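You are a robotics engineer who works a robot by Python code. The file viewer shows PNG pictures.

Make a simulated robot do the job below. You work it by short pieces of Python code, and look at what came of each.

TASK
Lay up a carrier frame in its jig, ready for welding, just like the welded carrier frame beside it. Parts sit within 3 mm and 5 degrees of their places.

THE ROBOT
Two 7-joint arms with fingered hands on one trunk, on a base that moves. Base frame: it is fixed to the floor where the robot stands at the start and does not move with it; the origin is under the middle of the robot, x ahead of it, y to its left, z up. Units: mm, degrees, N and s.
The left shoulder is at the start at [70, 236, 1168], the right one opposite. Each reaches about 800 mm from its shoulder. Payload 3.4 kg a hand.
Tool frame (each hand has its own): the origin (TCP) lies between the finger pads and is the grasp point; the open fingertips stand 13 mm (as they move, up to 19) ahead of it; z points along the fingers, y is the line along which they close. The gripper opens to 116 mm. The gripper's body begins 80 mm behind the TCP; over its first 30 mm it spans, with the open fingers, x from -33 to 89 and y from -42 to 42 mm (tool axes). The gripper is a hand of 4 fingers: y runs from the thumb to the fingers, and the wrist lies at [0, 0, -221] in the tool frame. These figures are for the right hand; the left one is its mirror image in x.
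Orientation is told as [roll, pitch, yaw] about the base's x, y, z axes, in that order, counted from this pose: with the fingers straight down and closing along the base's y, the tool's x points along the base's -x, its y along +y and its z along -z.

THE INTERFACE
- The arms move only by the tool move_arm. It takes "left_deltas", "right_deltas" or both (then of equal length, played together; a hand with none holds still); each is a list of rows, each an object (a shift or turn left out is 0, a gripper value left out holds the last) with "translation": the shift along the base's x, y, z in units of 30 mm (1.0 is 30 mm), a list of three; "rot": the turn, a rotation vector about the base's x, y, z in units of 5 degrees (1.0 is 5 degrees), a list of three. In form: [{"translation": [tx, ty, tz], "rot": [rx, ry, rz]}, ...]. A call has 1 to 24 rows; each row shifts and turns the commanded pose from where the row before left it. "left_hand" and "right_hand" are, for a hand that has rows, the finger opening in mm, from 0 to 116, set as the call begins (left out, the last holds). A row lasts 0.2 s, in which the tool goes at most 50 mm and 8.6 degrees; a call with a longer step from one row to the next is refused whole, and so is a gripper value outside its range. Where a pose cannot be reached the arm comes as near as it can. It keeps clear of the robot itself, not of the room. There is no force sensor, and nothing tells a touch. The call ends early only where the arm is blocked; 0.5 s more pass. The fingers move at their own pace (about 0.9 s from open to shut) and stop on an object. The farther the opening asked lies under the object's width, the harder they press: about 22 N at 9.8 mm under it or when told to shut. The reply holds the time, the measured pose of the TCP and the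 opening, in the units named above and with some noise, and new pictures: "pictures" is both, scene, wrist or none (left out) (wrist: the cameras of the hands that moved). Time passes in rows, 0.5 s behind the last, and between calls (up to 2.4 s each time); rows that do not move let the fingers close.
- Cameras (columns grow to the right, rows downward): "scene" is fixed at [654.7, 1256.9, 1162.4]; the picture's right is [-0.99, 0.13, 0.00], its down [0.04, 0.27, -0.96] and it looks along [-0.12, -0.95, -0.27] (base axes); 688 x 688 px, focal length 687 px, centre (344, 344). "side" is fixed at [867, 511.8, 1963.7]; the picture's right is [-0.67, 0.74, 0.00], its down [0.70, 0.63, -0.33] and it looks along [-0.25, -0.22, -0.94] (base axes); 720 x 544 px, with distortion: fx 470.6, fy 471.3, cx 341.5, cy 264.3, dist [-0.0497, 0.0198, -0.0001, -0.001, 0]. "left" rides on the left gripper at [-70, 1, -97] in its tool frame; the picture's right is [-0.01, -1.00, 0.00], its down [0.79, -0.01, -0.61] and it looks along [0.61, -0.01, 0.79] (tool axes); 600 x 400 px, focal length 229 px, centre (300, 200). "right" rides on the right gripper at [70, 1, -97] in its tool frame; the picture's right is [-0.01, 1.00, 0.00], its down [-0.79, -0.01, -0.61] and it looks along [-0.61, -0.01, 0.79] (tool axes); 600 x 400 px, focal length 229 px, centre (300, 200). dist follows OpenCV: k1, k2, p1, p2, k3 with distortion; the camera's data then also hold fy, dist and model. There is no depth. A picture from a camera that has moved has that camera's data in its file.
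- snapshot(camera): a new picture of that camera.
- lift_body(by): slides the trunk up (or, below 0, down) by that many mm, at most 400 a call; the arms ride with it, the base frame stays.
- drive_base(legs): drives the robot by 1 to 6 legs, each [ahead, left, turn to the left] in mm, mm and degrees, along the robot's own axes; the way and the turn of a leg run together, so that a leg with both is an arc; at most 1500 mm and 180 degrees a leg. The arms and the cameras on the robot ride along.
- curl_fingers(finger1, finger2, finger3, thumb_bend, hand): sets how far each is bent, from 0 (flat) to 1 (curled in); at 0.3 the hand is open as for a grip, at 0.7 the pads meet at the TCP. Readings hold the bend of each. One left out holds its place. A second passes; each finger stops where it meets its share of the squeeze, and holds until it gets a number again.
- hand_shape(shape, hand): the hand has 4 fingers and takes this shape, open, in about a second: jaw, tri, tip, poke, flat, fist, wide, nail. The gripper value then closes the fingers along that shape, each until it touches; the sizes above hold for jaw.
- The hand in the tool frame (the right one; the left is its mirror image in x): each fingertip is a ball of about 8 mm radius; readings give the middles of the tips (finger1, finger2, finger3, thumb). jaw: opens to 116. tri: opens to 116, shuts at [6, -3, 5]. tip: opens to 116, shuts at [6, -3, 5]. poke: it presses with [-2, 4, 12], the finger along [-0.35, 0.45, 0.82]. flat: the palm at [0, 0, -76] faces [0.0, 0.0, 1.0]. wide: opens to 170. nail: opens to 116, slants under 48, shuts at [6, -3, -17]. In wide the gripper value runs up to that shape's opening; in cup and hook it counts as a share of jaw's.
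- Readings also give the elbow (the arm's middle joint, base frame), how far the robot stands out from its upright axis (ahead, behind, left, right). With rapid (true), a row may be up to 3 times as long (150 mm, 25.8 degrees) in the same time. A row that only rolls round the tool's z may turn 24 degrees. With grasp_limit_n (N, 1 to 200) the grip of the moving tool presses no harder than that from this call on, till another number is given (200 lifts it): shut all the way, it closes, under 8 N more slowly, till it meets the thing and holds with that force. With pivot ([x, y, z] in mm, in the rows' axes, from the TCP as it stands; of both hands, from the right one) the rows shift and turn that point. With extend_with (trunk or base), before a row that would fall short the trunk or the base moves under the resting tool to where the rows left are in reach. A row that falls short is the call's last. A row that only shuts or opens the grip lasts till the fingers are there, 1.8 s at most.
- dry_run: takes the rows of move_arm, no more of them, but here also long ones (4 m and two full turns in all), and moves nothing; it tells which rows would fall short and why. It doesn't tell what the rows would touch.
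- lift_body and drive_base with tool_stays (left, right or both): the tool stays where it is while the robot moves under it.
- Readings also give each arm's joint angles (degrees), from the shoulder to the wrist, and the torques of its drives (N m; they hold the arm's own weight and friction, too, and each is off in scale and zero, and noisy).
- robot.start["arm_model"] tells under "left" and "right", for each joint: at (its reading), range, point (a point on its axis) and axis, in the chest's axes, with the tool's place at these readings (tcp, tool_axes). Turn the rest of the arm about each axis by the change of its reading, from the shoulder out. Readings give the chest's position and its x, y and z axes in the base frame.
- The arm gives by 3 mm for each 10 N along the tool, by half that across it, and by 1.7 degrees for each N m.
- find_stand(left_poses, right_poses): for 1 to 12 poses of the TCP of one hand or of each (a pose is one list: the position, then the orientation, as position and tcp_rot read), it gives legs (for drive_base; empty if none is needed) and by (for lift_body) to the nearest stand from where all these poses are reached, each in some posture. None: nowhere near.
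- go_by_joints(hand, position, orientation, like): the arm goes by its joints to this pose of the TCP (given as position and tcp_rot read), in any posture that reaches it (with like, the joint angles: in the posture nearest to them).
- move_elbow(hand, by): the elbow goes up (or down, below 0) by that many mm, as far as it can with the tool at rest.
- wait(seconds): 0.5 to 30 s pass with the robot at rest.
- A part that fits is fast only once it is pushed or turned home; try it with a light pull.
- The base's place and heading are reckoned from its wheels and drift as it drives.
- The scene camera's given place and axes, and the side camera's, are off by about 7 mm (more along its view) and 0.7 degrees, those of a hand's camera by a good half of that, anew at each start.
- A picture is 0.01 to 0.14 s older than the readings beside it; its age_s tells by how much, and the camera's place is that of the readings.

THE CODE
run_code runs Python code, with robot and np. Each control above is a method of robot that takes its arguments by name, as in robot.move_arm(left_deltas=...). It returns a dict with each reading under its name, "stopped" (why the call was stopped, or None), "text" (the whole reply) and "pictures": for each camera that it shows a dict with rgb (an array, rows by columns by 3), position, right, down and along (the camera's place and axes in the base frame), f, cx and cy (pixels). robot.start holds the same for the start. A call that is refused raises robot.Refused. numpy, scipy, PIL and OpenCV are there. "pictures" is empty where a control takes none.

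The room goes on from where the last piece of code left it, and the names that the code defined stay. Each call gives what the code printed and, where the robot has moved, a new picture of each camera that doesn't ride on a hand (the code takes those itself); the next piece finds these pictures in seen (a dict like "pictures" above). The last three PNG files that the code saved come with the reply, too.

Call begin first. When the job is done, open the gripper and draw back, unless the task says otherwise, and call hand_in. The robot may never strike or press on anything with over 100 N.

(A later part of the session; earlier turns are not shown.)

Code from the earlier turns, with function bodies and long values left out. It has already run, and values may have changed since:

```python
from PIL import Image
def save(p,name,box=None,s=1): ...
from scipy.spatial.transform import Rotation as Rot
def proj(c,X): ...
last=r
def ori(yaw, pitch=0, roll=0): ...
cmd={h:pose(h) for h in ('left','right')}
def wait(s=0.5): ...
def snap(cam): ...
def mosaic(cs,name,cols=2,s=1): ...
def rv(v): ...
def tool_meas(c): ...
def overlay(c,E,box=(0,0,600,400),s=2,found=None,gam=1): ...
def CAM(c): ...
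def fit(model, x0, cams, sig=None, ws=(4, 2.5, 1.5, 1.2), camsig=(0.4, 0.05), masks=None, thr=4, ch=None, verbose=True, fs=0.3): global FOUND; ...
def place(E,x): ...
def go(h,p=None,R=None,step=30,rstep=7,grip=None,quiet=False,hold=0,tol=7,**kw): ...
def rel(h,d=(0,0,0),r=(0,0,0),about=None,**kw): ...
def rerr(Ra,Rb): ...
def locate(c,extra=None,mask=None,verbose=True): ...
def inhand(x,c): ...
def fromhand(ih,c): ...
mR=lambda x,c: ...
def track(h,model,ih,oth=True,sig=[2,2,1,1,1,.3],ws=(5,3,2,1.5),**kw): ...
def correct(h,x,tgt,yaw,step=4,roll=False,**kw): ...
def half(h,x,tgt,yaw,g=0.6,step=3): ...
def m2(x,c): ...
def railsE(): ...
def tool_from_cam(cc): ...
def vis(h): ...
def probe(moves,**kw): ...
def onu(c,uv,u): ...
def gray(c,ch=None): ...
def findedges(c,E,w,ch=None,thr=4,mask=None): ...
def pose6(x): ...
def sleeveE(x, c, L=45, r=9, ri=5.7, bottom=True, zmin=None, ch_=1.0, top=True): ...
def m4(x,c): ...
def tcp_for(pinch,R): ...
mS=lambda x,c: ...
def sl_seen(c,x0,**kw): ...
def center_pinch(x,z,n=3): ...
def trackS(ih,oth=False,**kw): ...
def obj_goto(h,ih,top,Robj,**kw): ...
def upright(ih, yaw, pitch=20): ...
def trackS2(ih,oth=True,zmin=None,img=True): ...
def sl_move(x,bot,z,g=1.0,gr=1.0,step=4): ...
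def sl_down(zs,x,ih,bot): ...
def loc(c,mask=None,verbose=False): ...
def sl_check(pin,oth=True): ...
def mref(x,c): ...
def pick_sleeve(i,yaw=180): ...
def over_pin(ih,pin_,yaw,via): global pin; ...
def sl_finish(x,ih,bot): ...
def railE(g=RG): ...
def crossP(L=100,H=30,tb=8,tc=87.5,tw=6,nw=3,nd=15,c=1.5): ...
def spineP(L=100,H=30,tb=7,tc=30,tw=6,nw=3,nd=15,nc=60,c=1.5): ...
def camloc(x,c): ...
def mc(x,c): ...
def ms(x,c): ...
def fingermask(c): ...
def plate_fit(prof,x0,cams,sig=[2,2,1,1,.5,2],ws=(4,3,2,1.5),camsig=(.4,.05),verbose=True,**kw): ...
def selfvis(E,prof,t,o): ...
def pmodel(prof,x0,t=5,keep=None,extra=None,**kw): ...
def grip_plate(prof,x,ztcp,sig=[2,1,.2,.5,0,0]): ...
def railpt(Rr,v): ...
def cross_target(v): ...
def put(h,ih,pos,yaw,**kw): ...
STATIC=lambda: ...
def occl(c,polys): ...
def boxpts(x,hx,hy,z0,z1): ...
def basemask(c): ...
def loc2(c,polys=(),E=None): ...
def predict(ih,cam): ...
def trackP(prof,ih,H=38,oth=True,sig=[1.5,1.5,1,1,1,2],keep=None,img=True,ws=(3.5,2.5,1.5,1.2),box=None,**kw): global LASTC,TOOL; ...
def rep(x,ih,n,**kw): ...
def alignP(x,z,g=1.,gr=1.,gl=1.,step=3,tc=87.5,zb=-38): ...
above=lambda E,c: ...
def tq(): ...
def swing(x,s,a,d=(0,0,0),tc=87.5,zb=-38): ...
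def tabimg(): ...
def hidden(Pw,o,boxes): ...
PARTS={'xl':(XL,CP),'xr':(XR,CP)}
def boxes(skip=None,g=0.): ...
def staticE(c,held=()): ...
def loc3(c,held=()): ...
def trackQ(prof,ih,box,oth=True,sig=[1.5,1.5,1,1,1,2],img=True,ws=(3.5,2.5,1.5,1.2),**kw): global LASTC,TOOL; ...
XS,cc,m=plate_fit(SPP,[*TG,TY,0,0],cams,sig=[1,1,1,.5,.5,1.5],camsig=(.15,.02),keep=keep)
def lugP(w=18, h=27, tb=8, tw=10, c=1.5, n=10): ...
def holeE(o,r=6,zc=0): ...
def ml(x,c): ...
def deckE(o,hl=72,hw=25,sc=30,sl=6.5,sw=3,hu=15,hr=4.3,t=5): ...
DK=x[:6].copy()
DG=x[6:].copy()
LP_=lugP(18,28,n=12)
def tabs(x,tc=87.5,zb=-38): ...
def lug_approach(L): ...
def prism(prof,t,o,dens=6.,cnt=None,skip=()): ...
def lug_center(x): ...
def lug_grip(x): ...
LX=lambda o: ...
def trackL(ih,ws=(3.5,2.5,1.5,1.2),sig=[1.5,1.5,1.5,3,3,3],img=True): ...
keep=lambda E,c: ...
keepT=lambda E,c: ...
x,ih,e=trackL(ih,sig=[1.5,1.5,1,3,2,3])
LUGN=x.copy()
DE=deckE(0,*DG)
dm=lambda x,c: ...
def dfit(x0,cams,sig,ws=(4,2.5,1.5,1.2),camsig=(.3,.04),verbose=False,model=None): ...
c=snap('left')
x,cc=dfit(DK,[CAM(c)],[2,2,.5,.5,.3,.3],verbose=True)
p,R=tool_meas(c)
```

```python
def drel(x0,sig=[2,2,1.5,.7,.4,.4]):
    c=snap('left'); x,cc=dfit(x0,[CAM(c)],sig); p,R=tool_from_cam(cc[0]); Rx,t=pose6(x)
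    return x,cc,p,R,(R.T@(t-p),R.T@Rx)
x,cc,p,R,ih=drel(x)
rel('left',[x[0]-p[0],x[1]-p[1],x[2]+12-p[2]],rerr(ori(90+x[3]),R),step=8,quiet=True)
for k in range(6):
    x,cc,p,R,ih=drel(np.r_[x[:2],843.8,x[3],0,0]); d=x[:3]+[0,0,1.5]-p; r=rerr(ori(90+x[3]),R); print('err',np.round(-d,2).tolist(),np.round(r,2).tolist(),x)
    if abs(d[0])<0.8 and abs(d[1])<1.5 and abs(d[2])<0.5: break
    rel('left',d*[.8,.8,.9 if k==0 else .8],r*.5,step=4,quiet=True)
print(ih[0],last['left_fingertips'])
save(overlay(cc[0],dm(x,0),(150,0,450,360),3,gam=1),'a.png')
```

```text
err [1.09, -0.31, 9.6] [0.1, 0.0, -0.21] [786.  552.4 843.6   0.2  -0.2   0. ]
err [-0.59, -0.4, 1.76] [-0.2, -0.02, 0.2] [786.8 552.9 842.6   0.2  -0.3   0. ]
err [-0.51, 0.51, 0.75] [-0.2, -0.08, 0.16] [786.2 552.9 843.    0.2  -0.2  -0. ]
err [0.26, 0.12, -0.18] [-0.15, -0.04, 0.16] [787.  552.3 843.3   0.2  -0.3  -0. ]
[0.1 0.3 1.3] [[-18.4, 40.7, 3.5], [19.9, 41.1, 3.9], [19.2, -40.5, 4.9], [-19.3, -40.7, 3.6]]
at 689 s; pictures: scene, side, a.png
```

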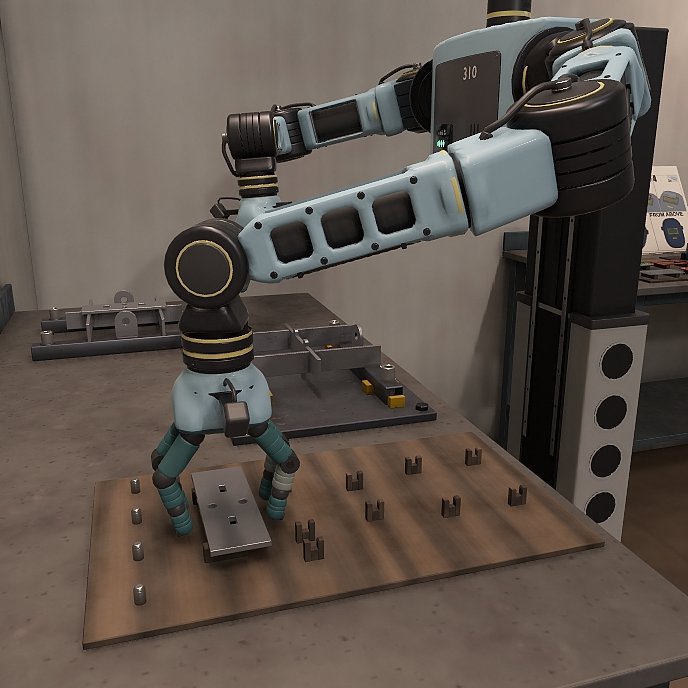

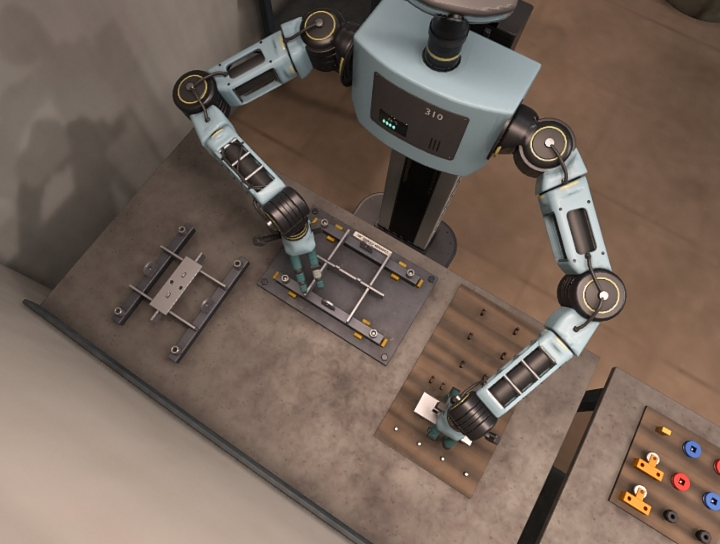

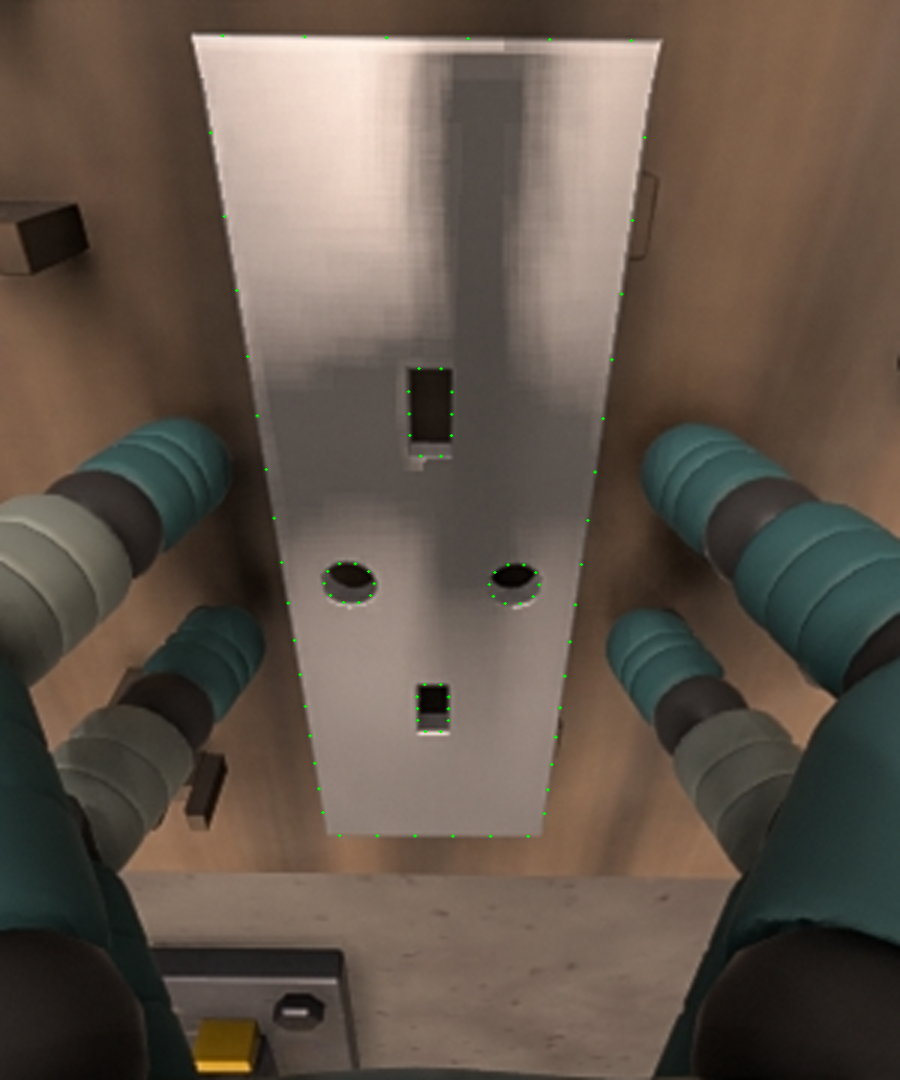

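```python
go('left',grip=58,hold=4,quiet=True,grasp_limit_n=20); print(last['left_grip_width'],last['left_fingertips'])
go('left',grip=36,hold=6,quiet=True); print(last['left_grip_width'],last['left_fingertips'])
x,cc,p,R,ih=drel(x,[2,2,1.5,1,1,2]); print(x,ih[0])
rel('left',[0,0,5],step=1.5,quiet=True); print(last['left_grip_width'],last['left_fingertips'])
x,cc,p,R,ih=drel(x+[0,0,4,0,0,0],[2,2,2,1,2,3]); print(x,ih[0])
save(overlay(cc[0],dm(x,0),(150,0,450,360),3,gam=1),'a.png')
```

```text
59.0 [[-18.7, 37.7, 5.0], [18.9, 36.7, 5.3], [19.0, -36.9, 4.2], [-19.3, -37.4, 5.1]]
37.4 [[-18.8, 28.3, 5.5], [18.5, 26.3, 5.6], [18.8, -27.2, 5.1], [-19.3, -26.1, 5.0]]
[787.7 552.7 843.6   1.5  -0.1  -0.5] [1.3 0.4 0.1]
36.5 [[-18.9, 27.8, 5.1], [18.7, 25.8, 5.6], [18.9, -26.2, 4.0], [-19.3, -26.1, 5.0]]
[790.1 552.7 848.8   1.5  -1.6  -2.7] [ 1.2 -3.2 -0.8]
at 695 s; pictures: scene, side, a.png
```

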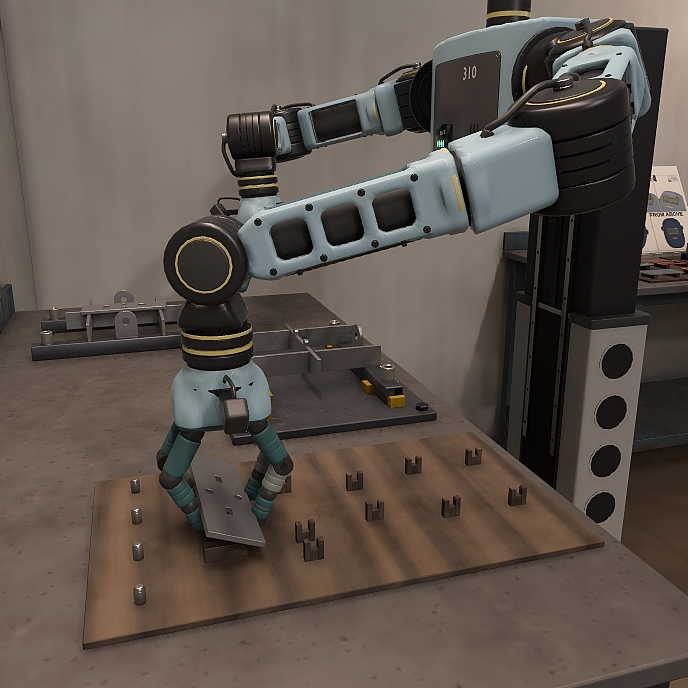

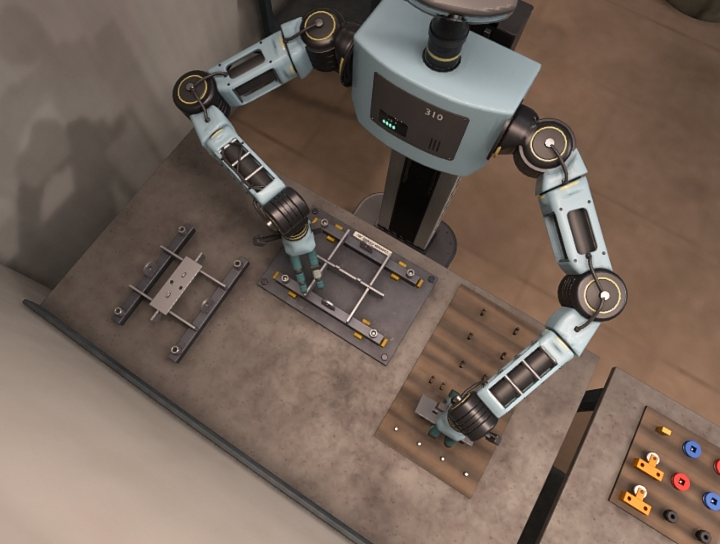

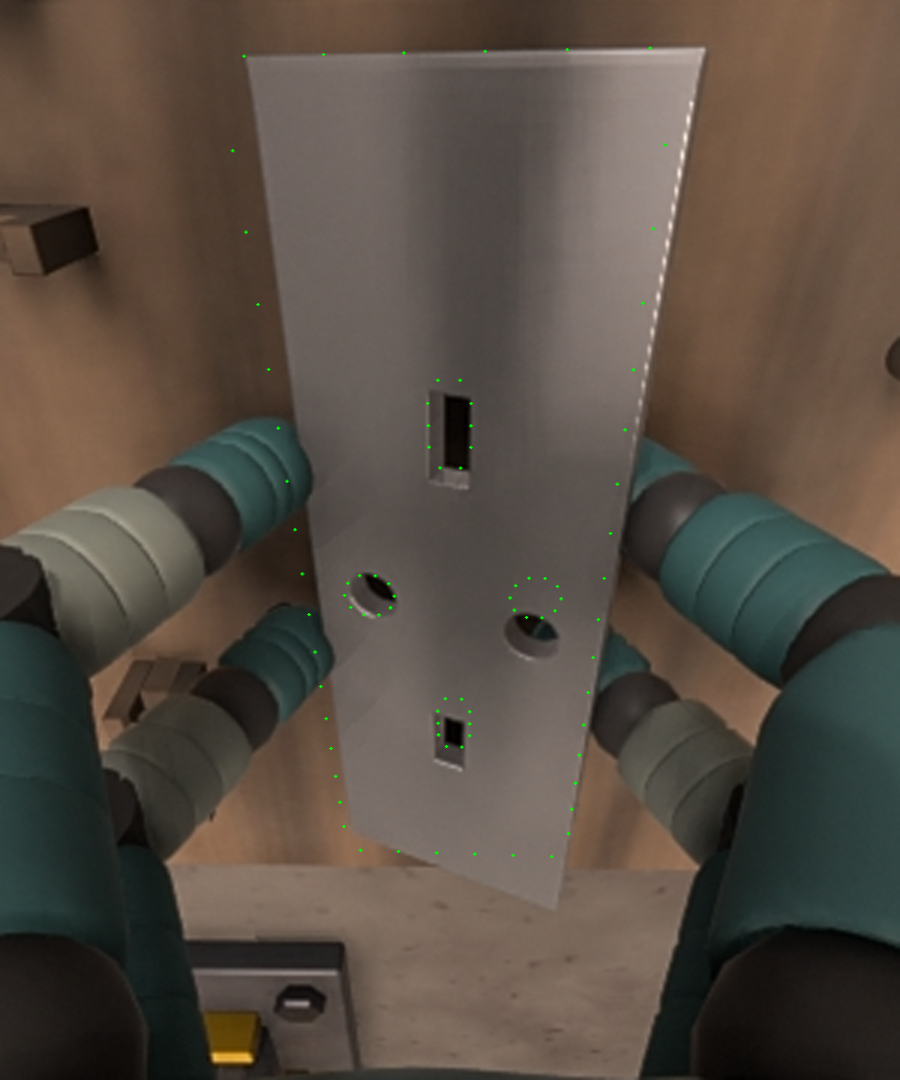

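```python
c=snap('left'); k=CAM(c); best=[]
for lean,dz in((-22,6),(-28,9),(-18,4)):
    xx,cc=dfit([790,552.7,848.8+dz,1.5,0,lean],[k],[3,3,4,2,3,8],ws=(8,5,3,2,1.2),verbose=True)
x=xx
p,R=tool_from_cam(cc[0]); Rx,t=pose6(x); print(R.T@(t-p),p)
print([np.round(t+Rx@[a,b,z],1).tolist() for a in(-25,25) for b in(-55,55) for z in(-5,)])
s=snap('scene')
mosaic([overlay(cc[0],dm(x,0),(150,0,450,360),2,gam=1),np.array(Image.fromarray(s['rgb'][430:590,150:310]).resize((720,720),Image.BICUBIC))],'a.png')
```

```text
n [77] med 0.12 x [789.65, 552.56, 853.49, 0.82, -1.11, -22.72] sd [0.31, 0.31, 0.33, 0.08, 0.14, 0.3]
n [77] med 0.12 x [789.65, 552.56, 853.52, 0.82, -1.11, -22.73] sd [0.31, 0.31, 0.33, 0.08, 0.14, 0.3]
n [77] med 0.12 x [789.65, 552.56, 853.47, 0.82, -1.11, -22.7] sd [0.31, 0.31, 0.33, 0.08, 0.14, 0.3]
[ 1.4 -2.7 -5.5] [787.  553.9 848. ]
[[769.1, 497.1, 840.3], [767.9, 607.1, 838.2], [815.2, 497.9, 859.6], [814.1, 607.9, 857.5]]
at 695 s; pictures: a.png
```

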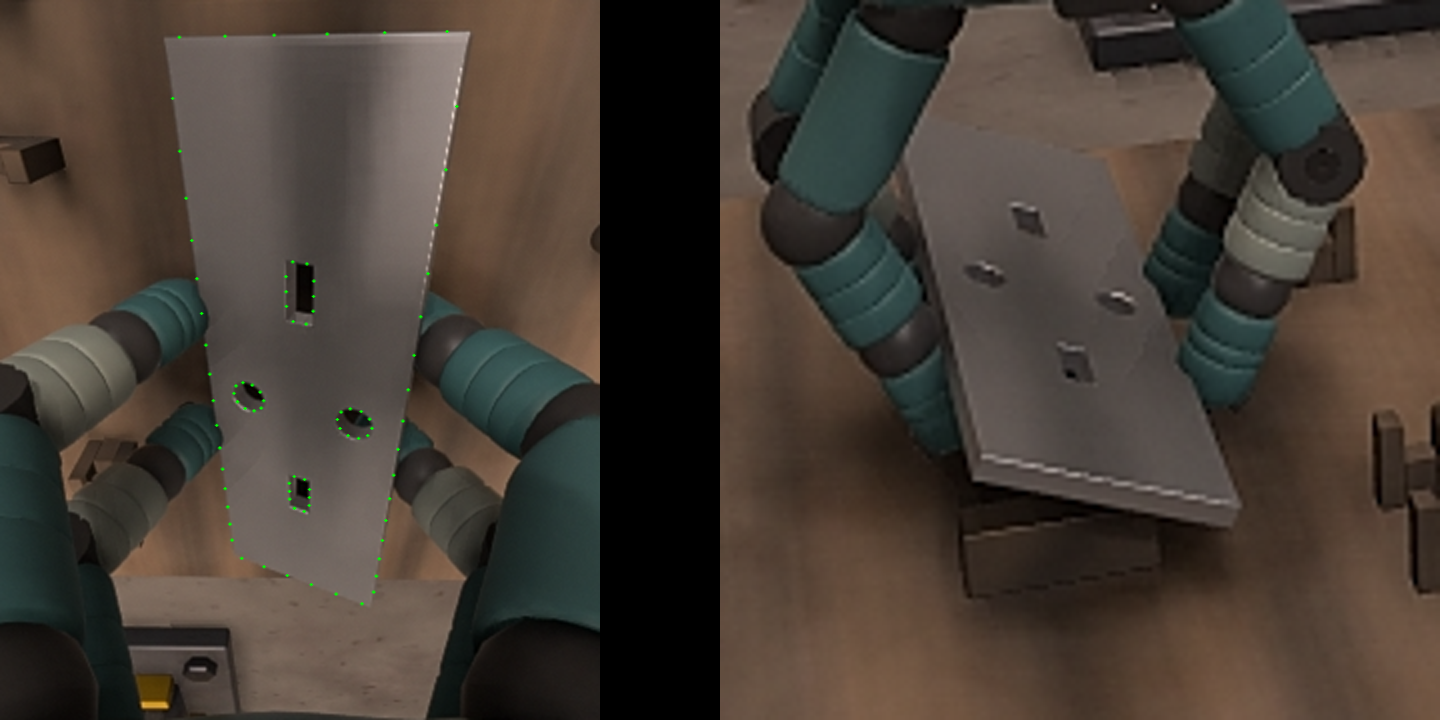

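```python
rel('left',[0,0,-2.5],step=1,quiet=True)
ims=[]
for g in (40,44,48,53,58,65):
    go('left',grip=g,hold=3,quiet=True); c=snap('left'); print(g,last['left_grip_width'],last['left_fingertips']); ims.append(c['rgb'][:360,190:410])
mosaic(ims,'a.png')
```

```text
40 35.5 [[-19.1, 25.1, 3.2], [19.4, 25.9, 4.0], [19.5, -25.9, 4.0], [-18.9, -26.1, 4.5]]
44 44.1 [[-20.0, 30.4, 3.7], [20.0, 30.8, 5.4], [18.5, -29.8, 5.1], [-17.7, -30.0, 4.5]]
48 49.6 [[-19.1, 32.0, 4.2], [19.0, 31.6, 3.7], [18.9, -33.4, 4.5], [-18.5, -33.1, 5.5]]
53 52.6 [[-19.2, 34.5, 3.5], [19.1, 33.5, 4.3], [18.5, -33.6, 5.8], [-17.9, -35.5, 3.9]]
58 56.9 [[-18.9, 36.8, 3.3], [18.8, 37.6, 4.1], [18.7, -37.6, 4.2], [-18.1, -35.6, 4.5]]
65 63.8 [[-19.1, 40.3, 3.8], [19.6, 39.8, 3.8], [18.2, -39.8, 5.8], [-17.7, -39.9, 4.2]]
at 704 s; pictures: scene, side, a.png
```

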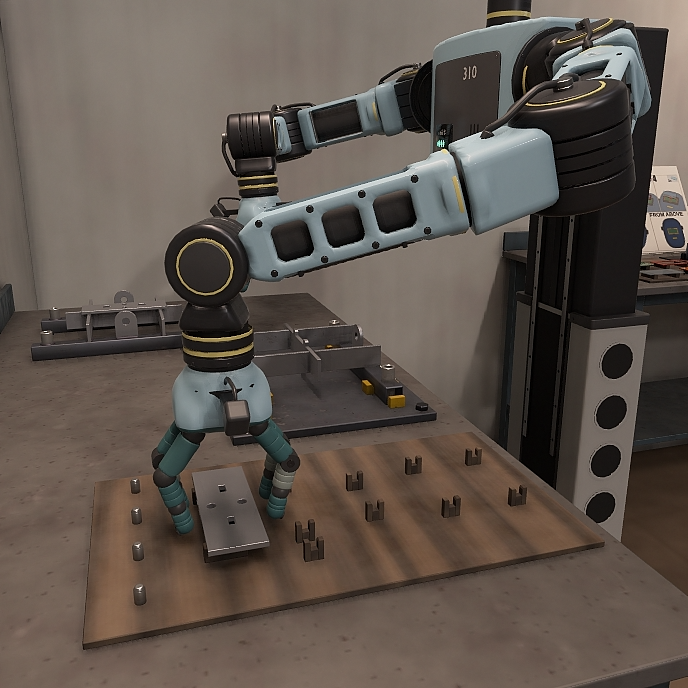

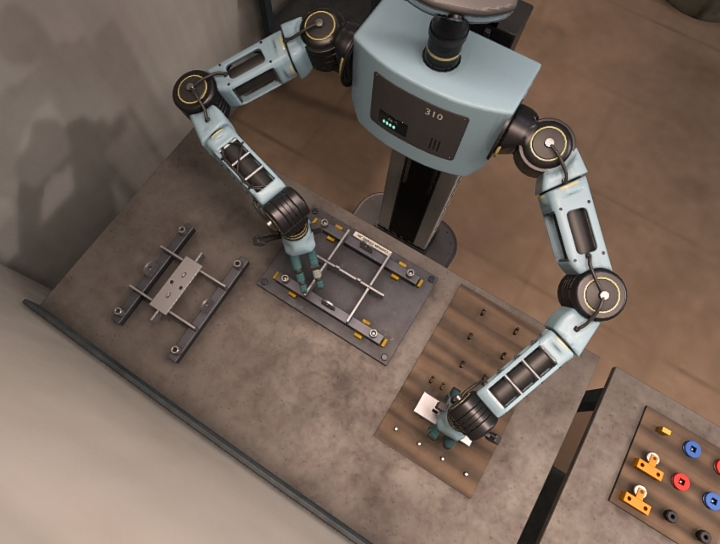

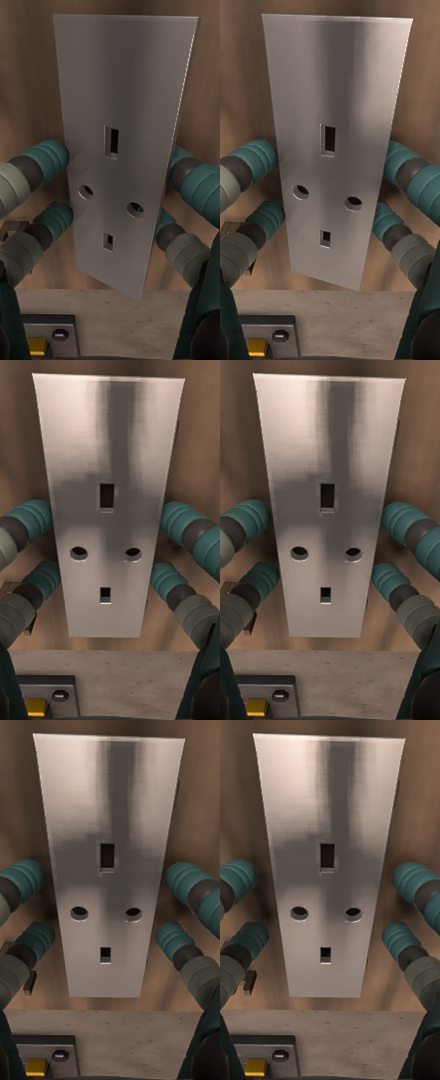

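```python
x,cc,p,R,ih=drel([788,552.7,843.6,0.3,0,0],[3,3,1.5,2,.4,.4]); print(x,ih[0],rerr(ori(90+x[3]),R))
for i in range(2):
    x,cc,p,R,ih=drel(x); print(x,ih[0])
k=cc[0]; tips=np.array(last['left_fingertips']); pts=[]
im=Image.fromarray(k['rgb'][120:260,190:410]).resize((220*6,140*6),Image.BICUBIC); from PIL import ImageDraw; d=ImageDraw.Draw(im)
for t_ in tips:
    C=p+R@t_; v=C-k['position']; v/=np.linalg.norm(v); a=np.cross(v,[0,0,1]); a/=np.linalg.norm(a); b=np.cross(v,a)
    P=np.array([C+8*(np.cos(th)*a+np.sin(th)*b) for th in np.linspace(0,2*np.pi,40)]+[C]); q=(proj(k,P)-[190,120]+.5)*6
    for u_,v_ in q: d.ellipse([u_-1.5,v_-1.5,u_+1.5,v_+1.5],fill=(255,0,0))
im.save('a.png')
s=snap('scene'); Image.fromarray(s['rgb'][450:580,140:310]).resize((170*7,130*7),Image.BICUBIC).save('b.png')
```

```text
[786.8 552.5 843.2  -0.7  -0.2  -0. ] [ 0.9 -0.9  2.9] [-0.2 -0.  -0.7]
[786.8 552.5 843.2  -0.7  -0.2  -0.1] [ 0.9 -0.9  2.9]
[786.8 552.5 843.2  -0.7  -0.2  -0.1] [ 0.9 -0.9  2.9]
at 704 s; pictures: a.png, b.png
```

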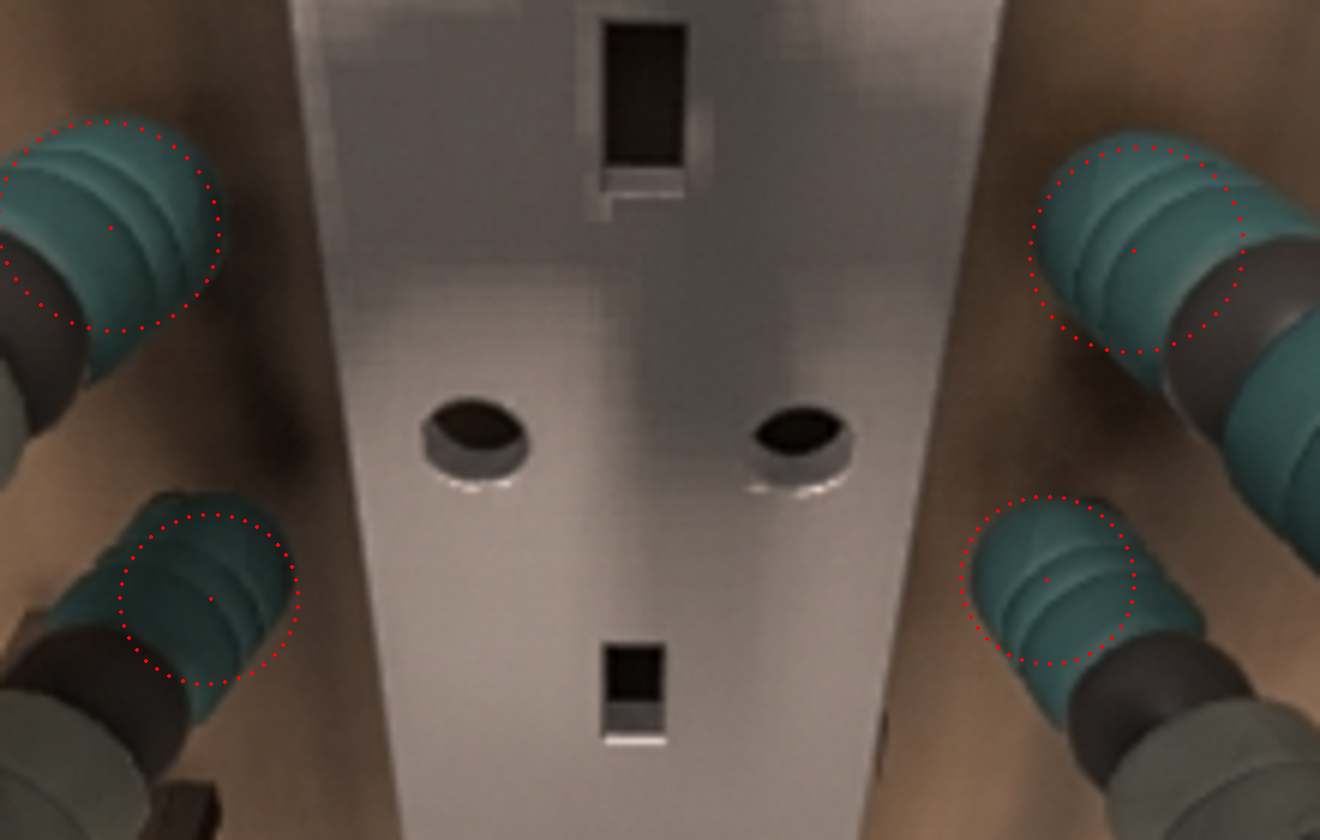

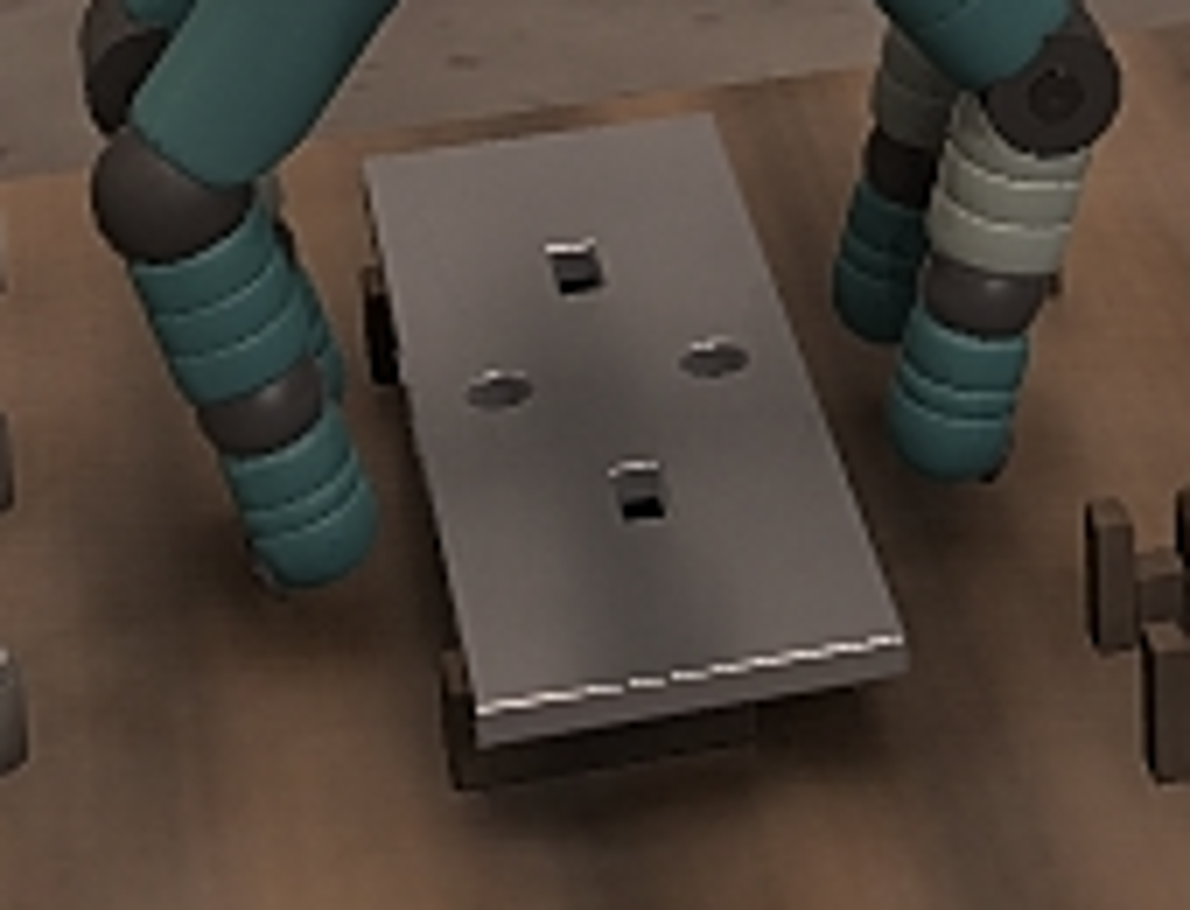

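```python
rel('left',[0.8,-0.6,0],[0,0,-0.6],step=1,quiet=True)
for k in range(4):
    x,cc,p,R,ih=drel(x); print(x,ih[0])
    if 2.5<ih[0][2]<3.5: break
    rel('left',[0,0,(3.0-ih[0][2])*1.1],step=1,quiet=True)
for g in (59,55,51,47):
    go('left',grip=g,hold=4,quiet=True,grasp_limit_n=7)
    x,cc,p,R,ih=drel(x,[2,2,1.5,1,1,4]); print(g,last['left_grip_width'],last['left_fingertips'],x,ih[0],len(FOUND[0]))
    if abs(x[5])>2.5: break
save(overlay(cc[0],dm(x,0),(150,0,450,360),3,gam=1),'a.png')
```

```text
[787.  552.4 843.1  -0.8  -0.3  -0.1] [0.3 0.2 2.9]
59 58.2 [[-19.3, 37.0, 4.0], [19.4, 37.3, 5.5], [19.4, -36.9, 5.6], [-18.7, -37.0, 4.7]] [786.9 552.4 843.1  -0.8  -0.2  -0.1] [0.3 0.4 2.9] 83
55 55.1 [[-19.3, 34.5, 4.3], [19.1, 35.2, 3.5], [19.5, -35.3, 4.9], [-18.1, -35.2, 3.1]] [787.4 552.5 843.1  -0.8  -0.2  -0.1] [ 0.2 -0.   2.9] 83
51 51.4 [[-18.9, 33.1, 4.8], [19.2, 34.0, 3.6], [18.4, -33.9, 4.1], [-18.4, -32.9, 4.5]] [787.8 552.5 843.1  -0.8  -0.2  -0.2] [ 0.3 -0.4  2.9] 80
47 48.0 [[-19.0, 31.6, 3.7], [19.6, 31.5, 5.0], [18.8, -31.8, 4.7], [-17.9, -32.3, 4.6]] [787.8 552.4 843.1  -0.8  -0.2  -0.2] [ 0.3 -0.4  3. ] 77
at 710 s; pictures: scene, side, a.png
```

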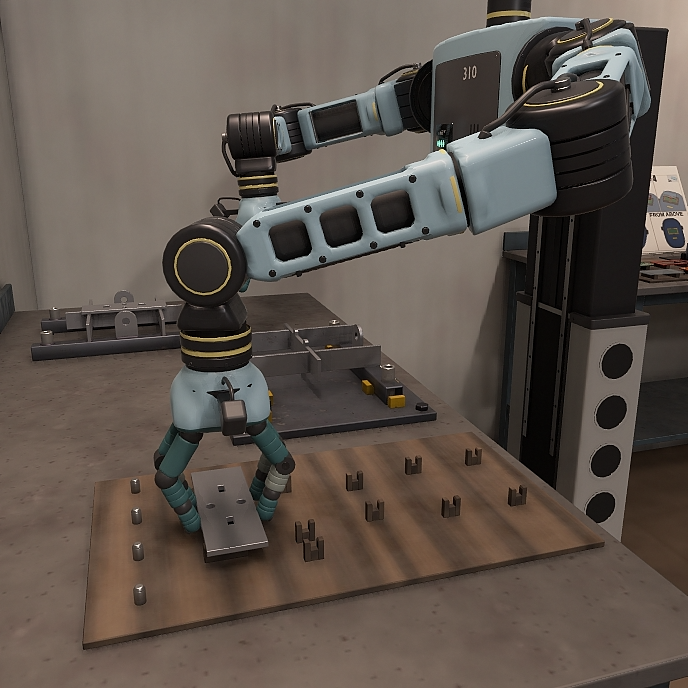

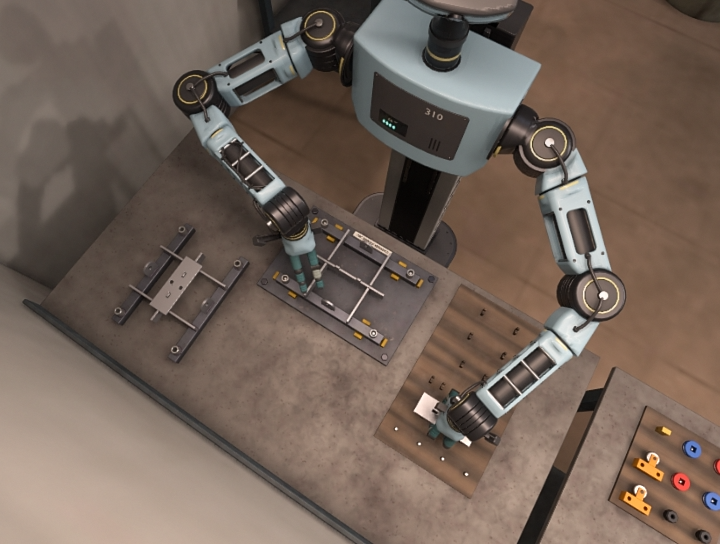

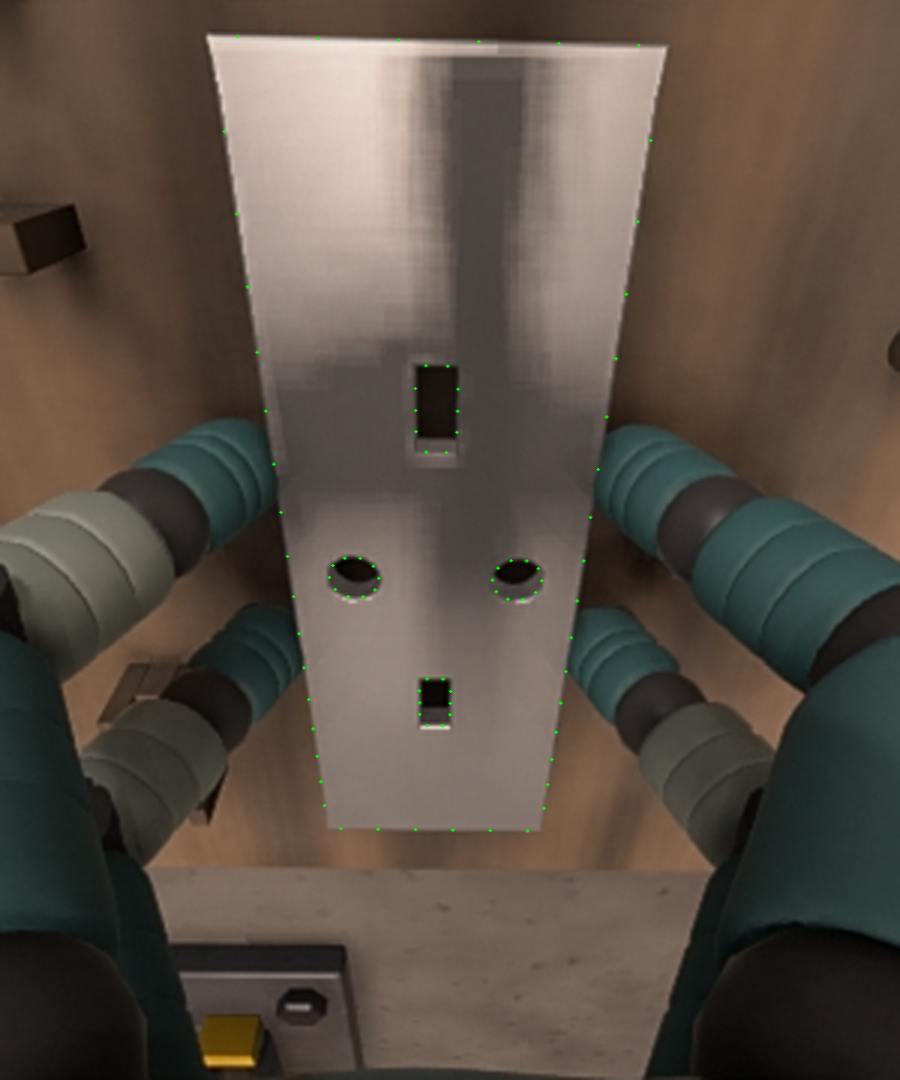

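```python
go('left',grip=43,hold=4,quiet=True,grasp_limit_n=14)
x,cc,p,R,ih=drel(x,[2,2,1.5,1,1,4]); print(last['left_grip_width'],last['left_fingertips'],x,ih[0],len(FOUND[0]))
if abs(x[5])<2.5 and len(FOUND[0])>65:
    rel('left',[0,0,5],step=1.5,quiet=True)
    for i in range(3):
        x,cc,p,R,ih=drel(np.r_[x[:2],848,x[3:]],[2,2,3,1,2,4]); print(last['left_grip_width'],last['left_fingertips'],x,ih[0],len(FOUND[0])); wait(2)
save(overlay(cc[0],dm(x,0),(150,0,450,360),3,gam=1),'a.png')
```

```text
46.3 [[-19.7, 30.0, 4.0], [18.9, 31.4, 4.1], [18.2, -31.1, 4.9], [-18.7, -30.5, 3.9]] [787.8 552.4 843.1  -0.8  -0.3   0.1] [ 0.3 -0.4  2.9] 76
46.3 [[-19.7, 30.0, 4.0], [18.9, 31.4, 4.1], [18.2, -31.1, 4.9], [-18.7, -30.5, 3.9]] [787.8 553.3 846.6  -0.8  -0.    0. ] [ 0.3 -0.4  3.1] 77
46.3 [[-19.7, 30.0, 4.0], [18.9, 31.4, 4.1], [18.2, -31.1, 4.9], [-18.7, -30.5, 3.9]] [787.7 553.2 846.7  -0.8  -0.1   0.1] [ 0.3 -0.4  3.2] 77
46.3 [[-19.7, 30.0, 4.0], [18.9, 31.4, 4.1], [18.2, -31.1, 4.9], [-18.7, -30.5, 3.9]] [787.7 553.2 846.7  -0.8  -0.1   0.1] [ 0.3 -0.4  3.2] 76
at 718 s; pictures: scene, side, a.png
```

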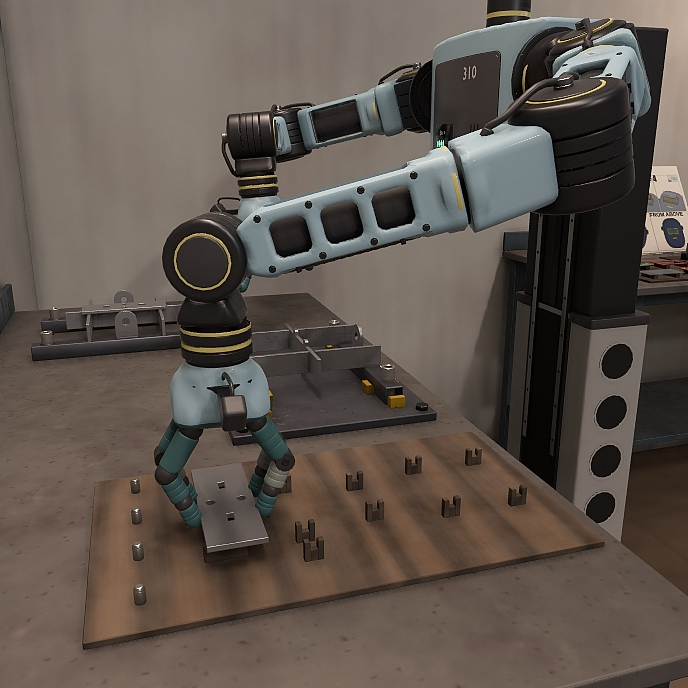

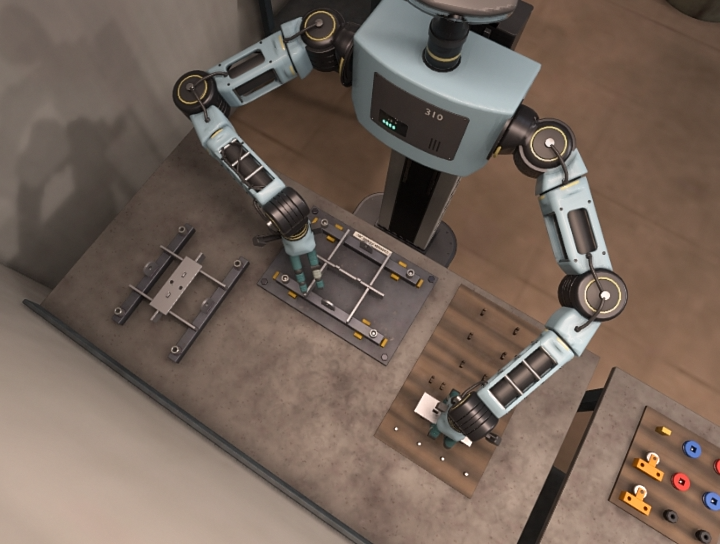

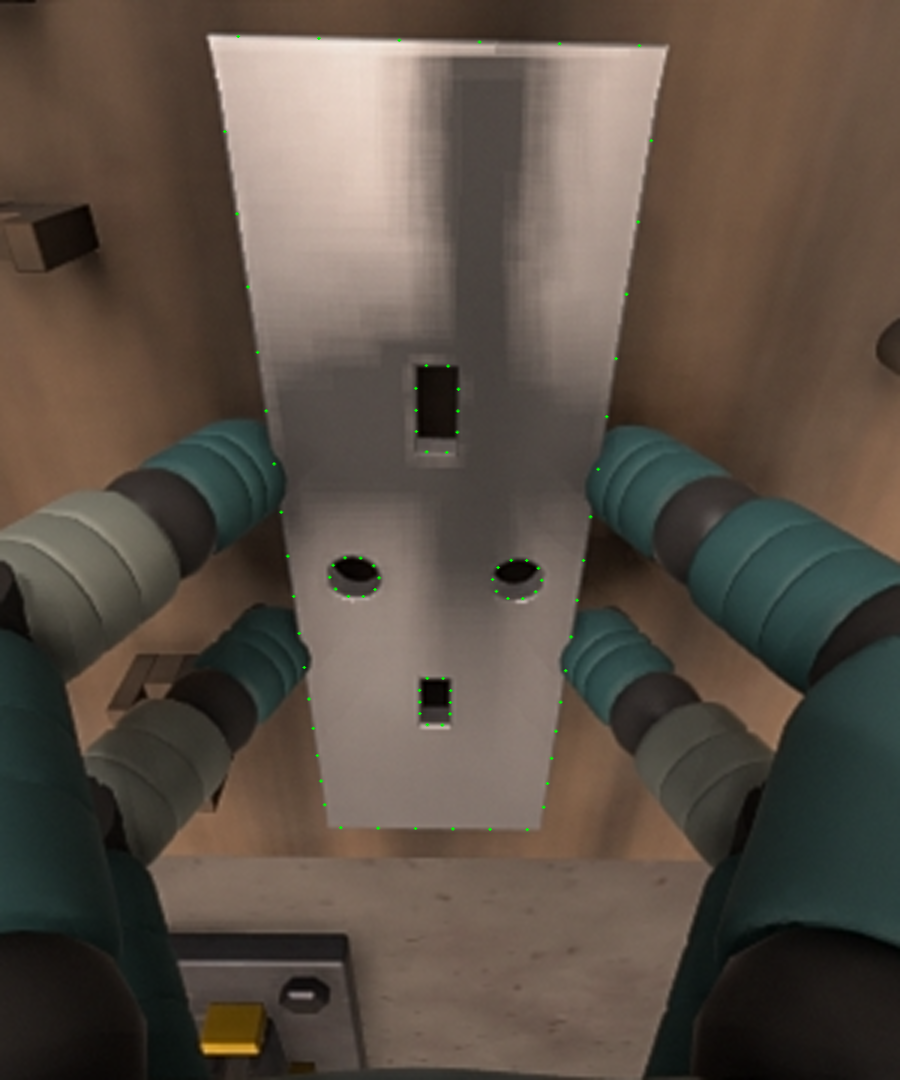

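```python
def dh():
    global x,cc,p,R,ih
    c=snap('left'); x,cc,p,R,ih=drel(fromhand(ih,c),[2,2,2,1,2,3]); print(last['left_grip_width'],np.round(x,2).tolist(),np.round(ih[0],2).tolist(),np.round(np.degrees(Rot.from_matrix(ih[1]@IH0.T).as_rotvec()),2).tolist(),len(FOUND[0]))
IH0=ih[1].copy()
dh(); wait(10); dh()
rel('left',[0,0,12],step=8,quiet=True); rel('left',[0,-15,0],step=12,quiet=True); rel('left',[0,15,0],step=12,quiet=True); rel('left',[0,0,-10],step=8,quiet=True); dh()
```

```text
46.3 [787.71, 553.19, 846.63, -0.81, -0.09, 0.1] [0.3, -0.38, 3.18] [-0.03, 0.01, -0.0] 76
46.3 [787.71, 553.19, 846.63, -0.81, -0.09, 0.1] [0.3, -0.39, 3.18] [-0.03, 0.01, 0.0] 76
46.3 [786.77, 552.58, 849.82, -0.82, -0.14, 0.14] [0.3, -0.39, 3.24] [-0.11, 0.01, 0.01] 76
at 732 s; pictures: scene, side
```

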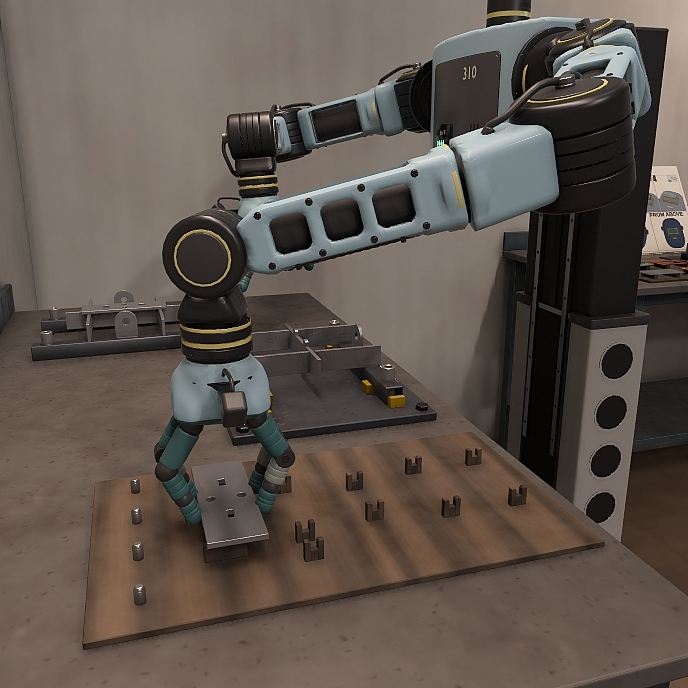

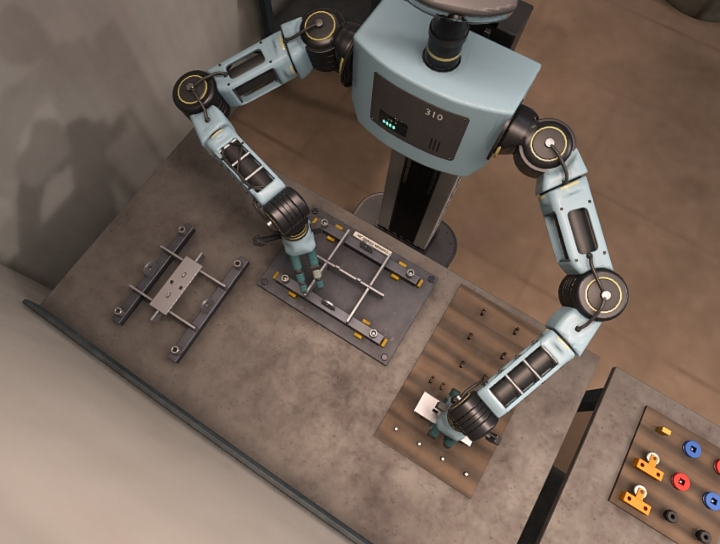

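```python
go('right',[625,40,945],ori(90,-5),step=15,rstep=7)
p0=cmd['left'][0]
go('left',[p0[0],p0[1],875],step=6,quiet=True); go('left',[p0[0],p0[1],925],step=10,quiet=True); dh()
go('left',[626,440,925],step=14,quiet=True); dh()
```

```text
right p [626.4  40.4 945.8] rpy [-0.3 -5.1 89.9] err [1.4 0.4 0.8] [ 0.1 -0.3 -0.1] grip 170.1 q [69, 54, -81, 127, 77, -85, -109] stop None
46.6 [787.0, 553.33, 921.64, -0.98, -0.44, -0.1] [0.3, -0.39, 3.51] [0.06, 0.38, 0.18] 76
46.6 [627.04, 439.64, 921.68, -1.07, -0.54, 0.02] [0.29, -0.54, 3.64] [-0.07, 0.54, 0.22] 77
at 741 s; pictures: scene, side
```

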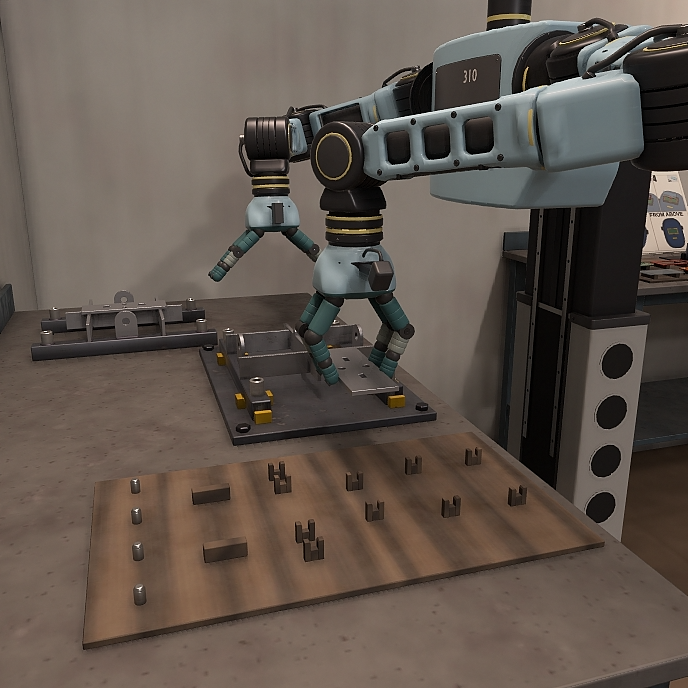

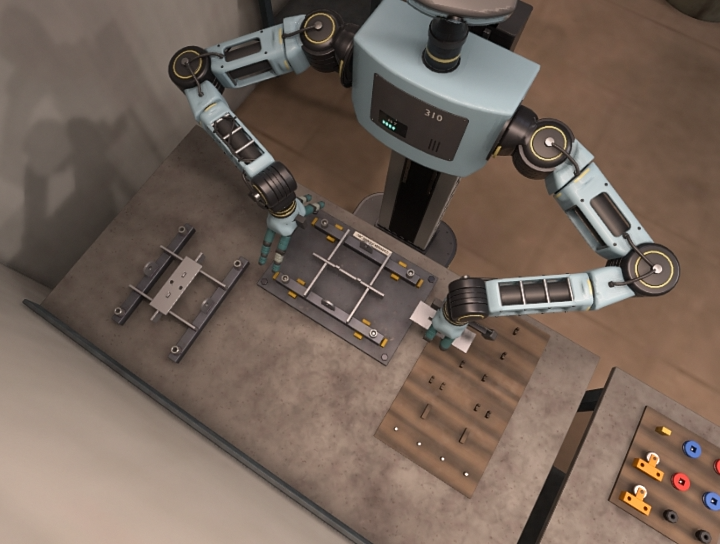

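```python
TD=np.r_[XS[:2],890.5]; TYD=XS[3]
put('left',ih,[TD[0]+1,310,913],TYD,step=10,quiet=True); dh()
put('left',ih,[TD[0],TD[1],911],TYD,step=8,quiet=True); wait(.5); dh()
def trackD(oth=True,img=True,sig=[1.5,1.5,1.5,1,1.5,2]):
    global x,ih,LASTC,TOOL
    c=snap('left'); x0=fromhand(ih,c); held=[(x0,26,73,0,-5)]
    cams=[loc3(c,held)]+([loc3(snap('right'),held)] if oth else [])
    x0=predict(ih,cams[0])
    x,cc=dfit(x0,cams,sig,ws=(3,2,1.5,1.2),camsig=(.12,.02)); n=[len(f) for f in FOUND]+[k['nloc'] for k in cams]
    p,R=tool_from_cam(cams[0]); Rx,t=pose6(x); ih=(R.T@(t-p),R.T@Rx); LASTC=cc; TOOL=(p,R)
    Rt=rv([0,0,TYD]); e=np.array([Rt.T@(t+Rx@[0,s*30,-5]-(np.r_[TD[:2],893.5]+Rt@[0,s*30,0])) for s in(-1,1)])
    print('slots',np.round(e,2).tolist(),'yaw %.2f tilt %.2f lean %.2f'%(x[3]-TYD,x[4],x[5]),'inhand',np.round(ih[0],2).tolist(),'toolz %.2f'%p[2],n)
    if img:
        ims=[overlay(cc[0],np.vstack([dm(x,0),cc[0]['E']]),(190,0,410,330),3,gam=.8)]
        if oth:
            q=proj(cc[1],x[:3])[0].astype(int); ims.append(overlay(cc[1],np.vstack([dm(x,0),cc[1]['E']]),(q[0]-55,q[1]-105,q[0]+55,q[1]+60),6,gam=.8))
        mosaic(ims,'a.png')
    return e
e=trackD()
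```

```text
46.6 [625.86, 310.32, 913.91, -0.52, -0.28, 0.51] [0.38, -0.5, 3.68] [-0.41, 0.4, 0.18] 74
46.6 [623.21, 187.79, 911.76, -0.04, -0.12, 0.47] [0.14, -0.52, 3.42] [-0.71, 0.19, 0.19] 72
slots [[-0.57, -0.27, 14.29], [-0.96, -0.27, 14.27]] yaw 0.38 tilt -0.02 lean 0.35 inhand [0.19, -0.41, 3.46] toolz 916.23 [72, 67, 132, 235]
at 749 s; pictures: scene, side, a.png
```

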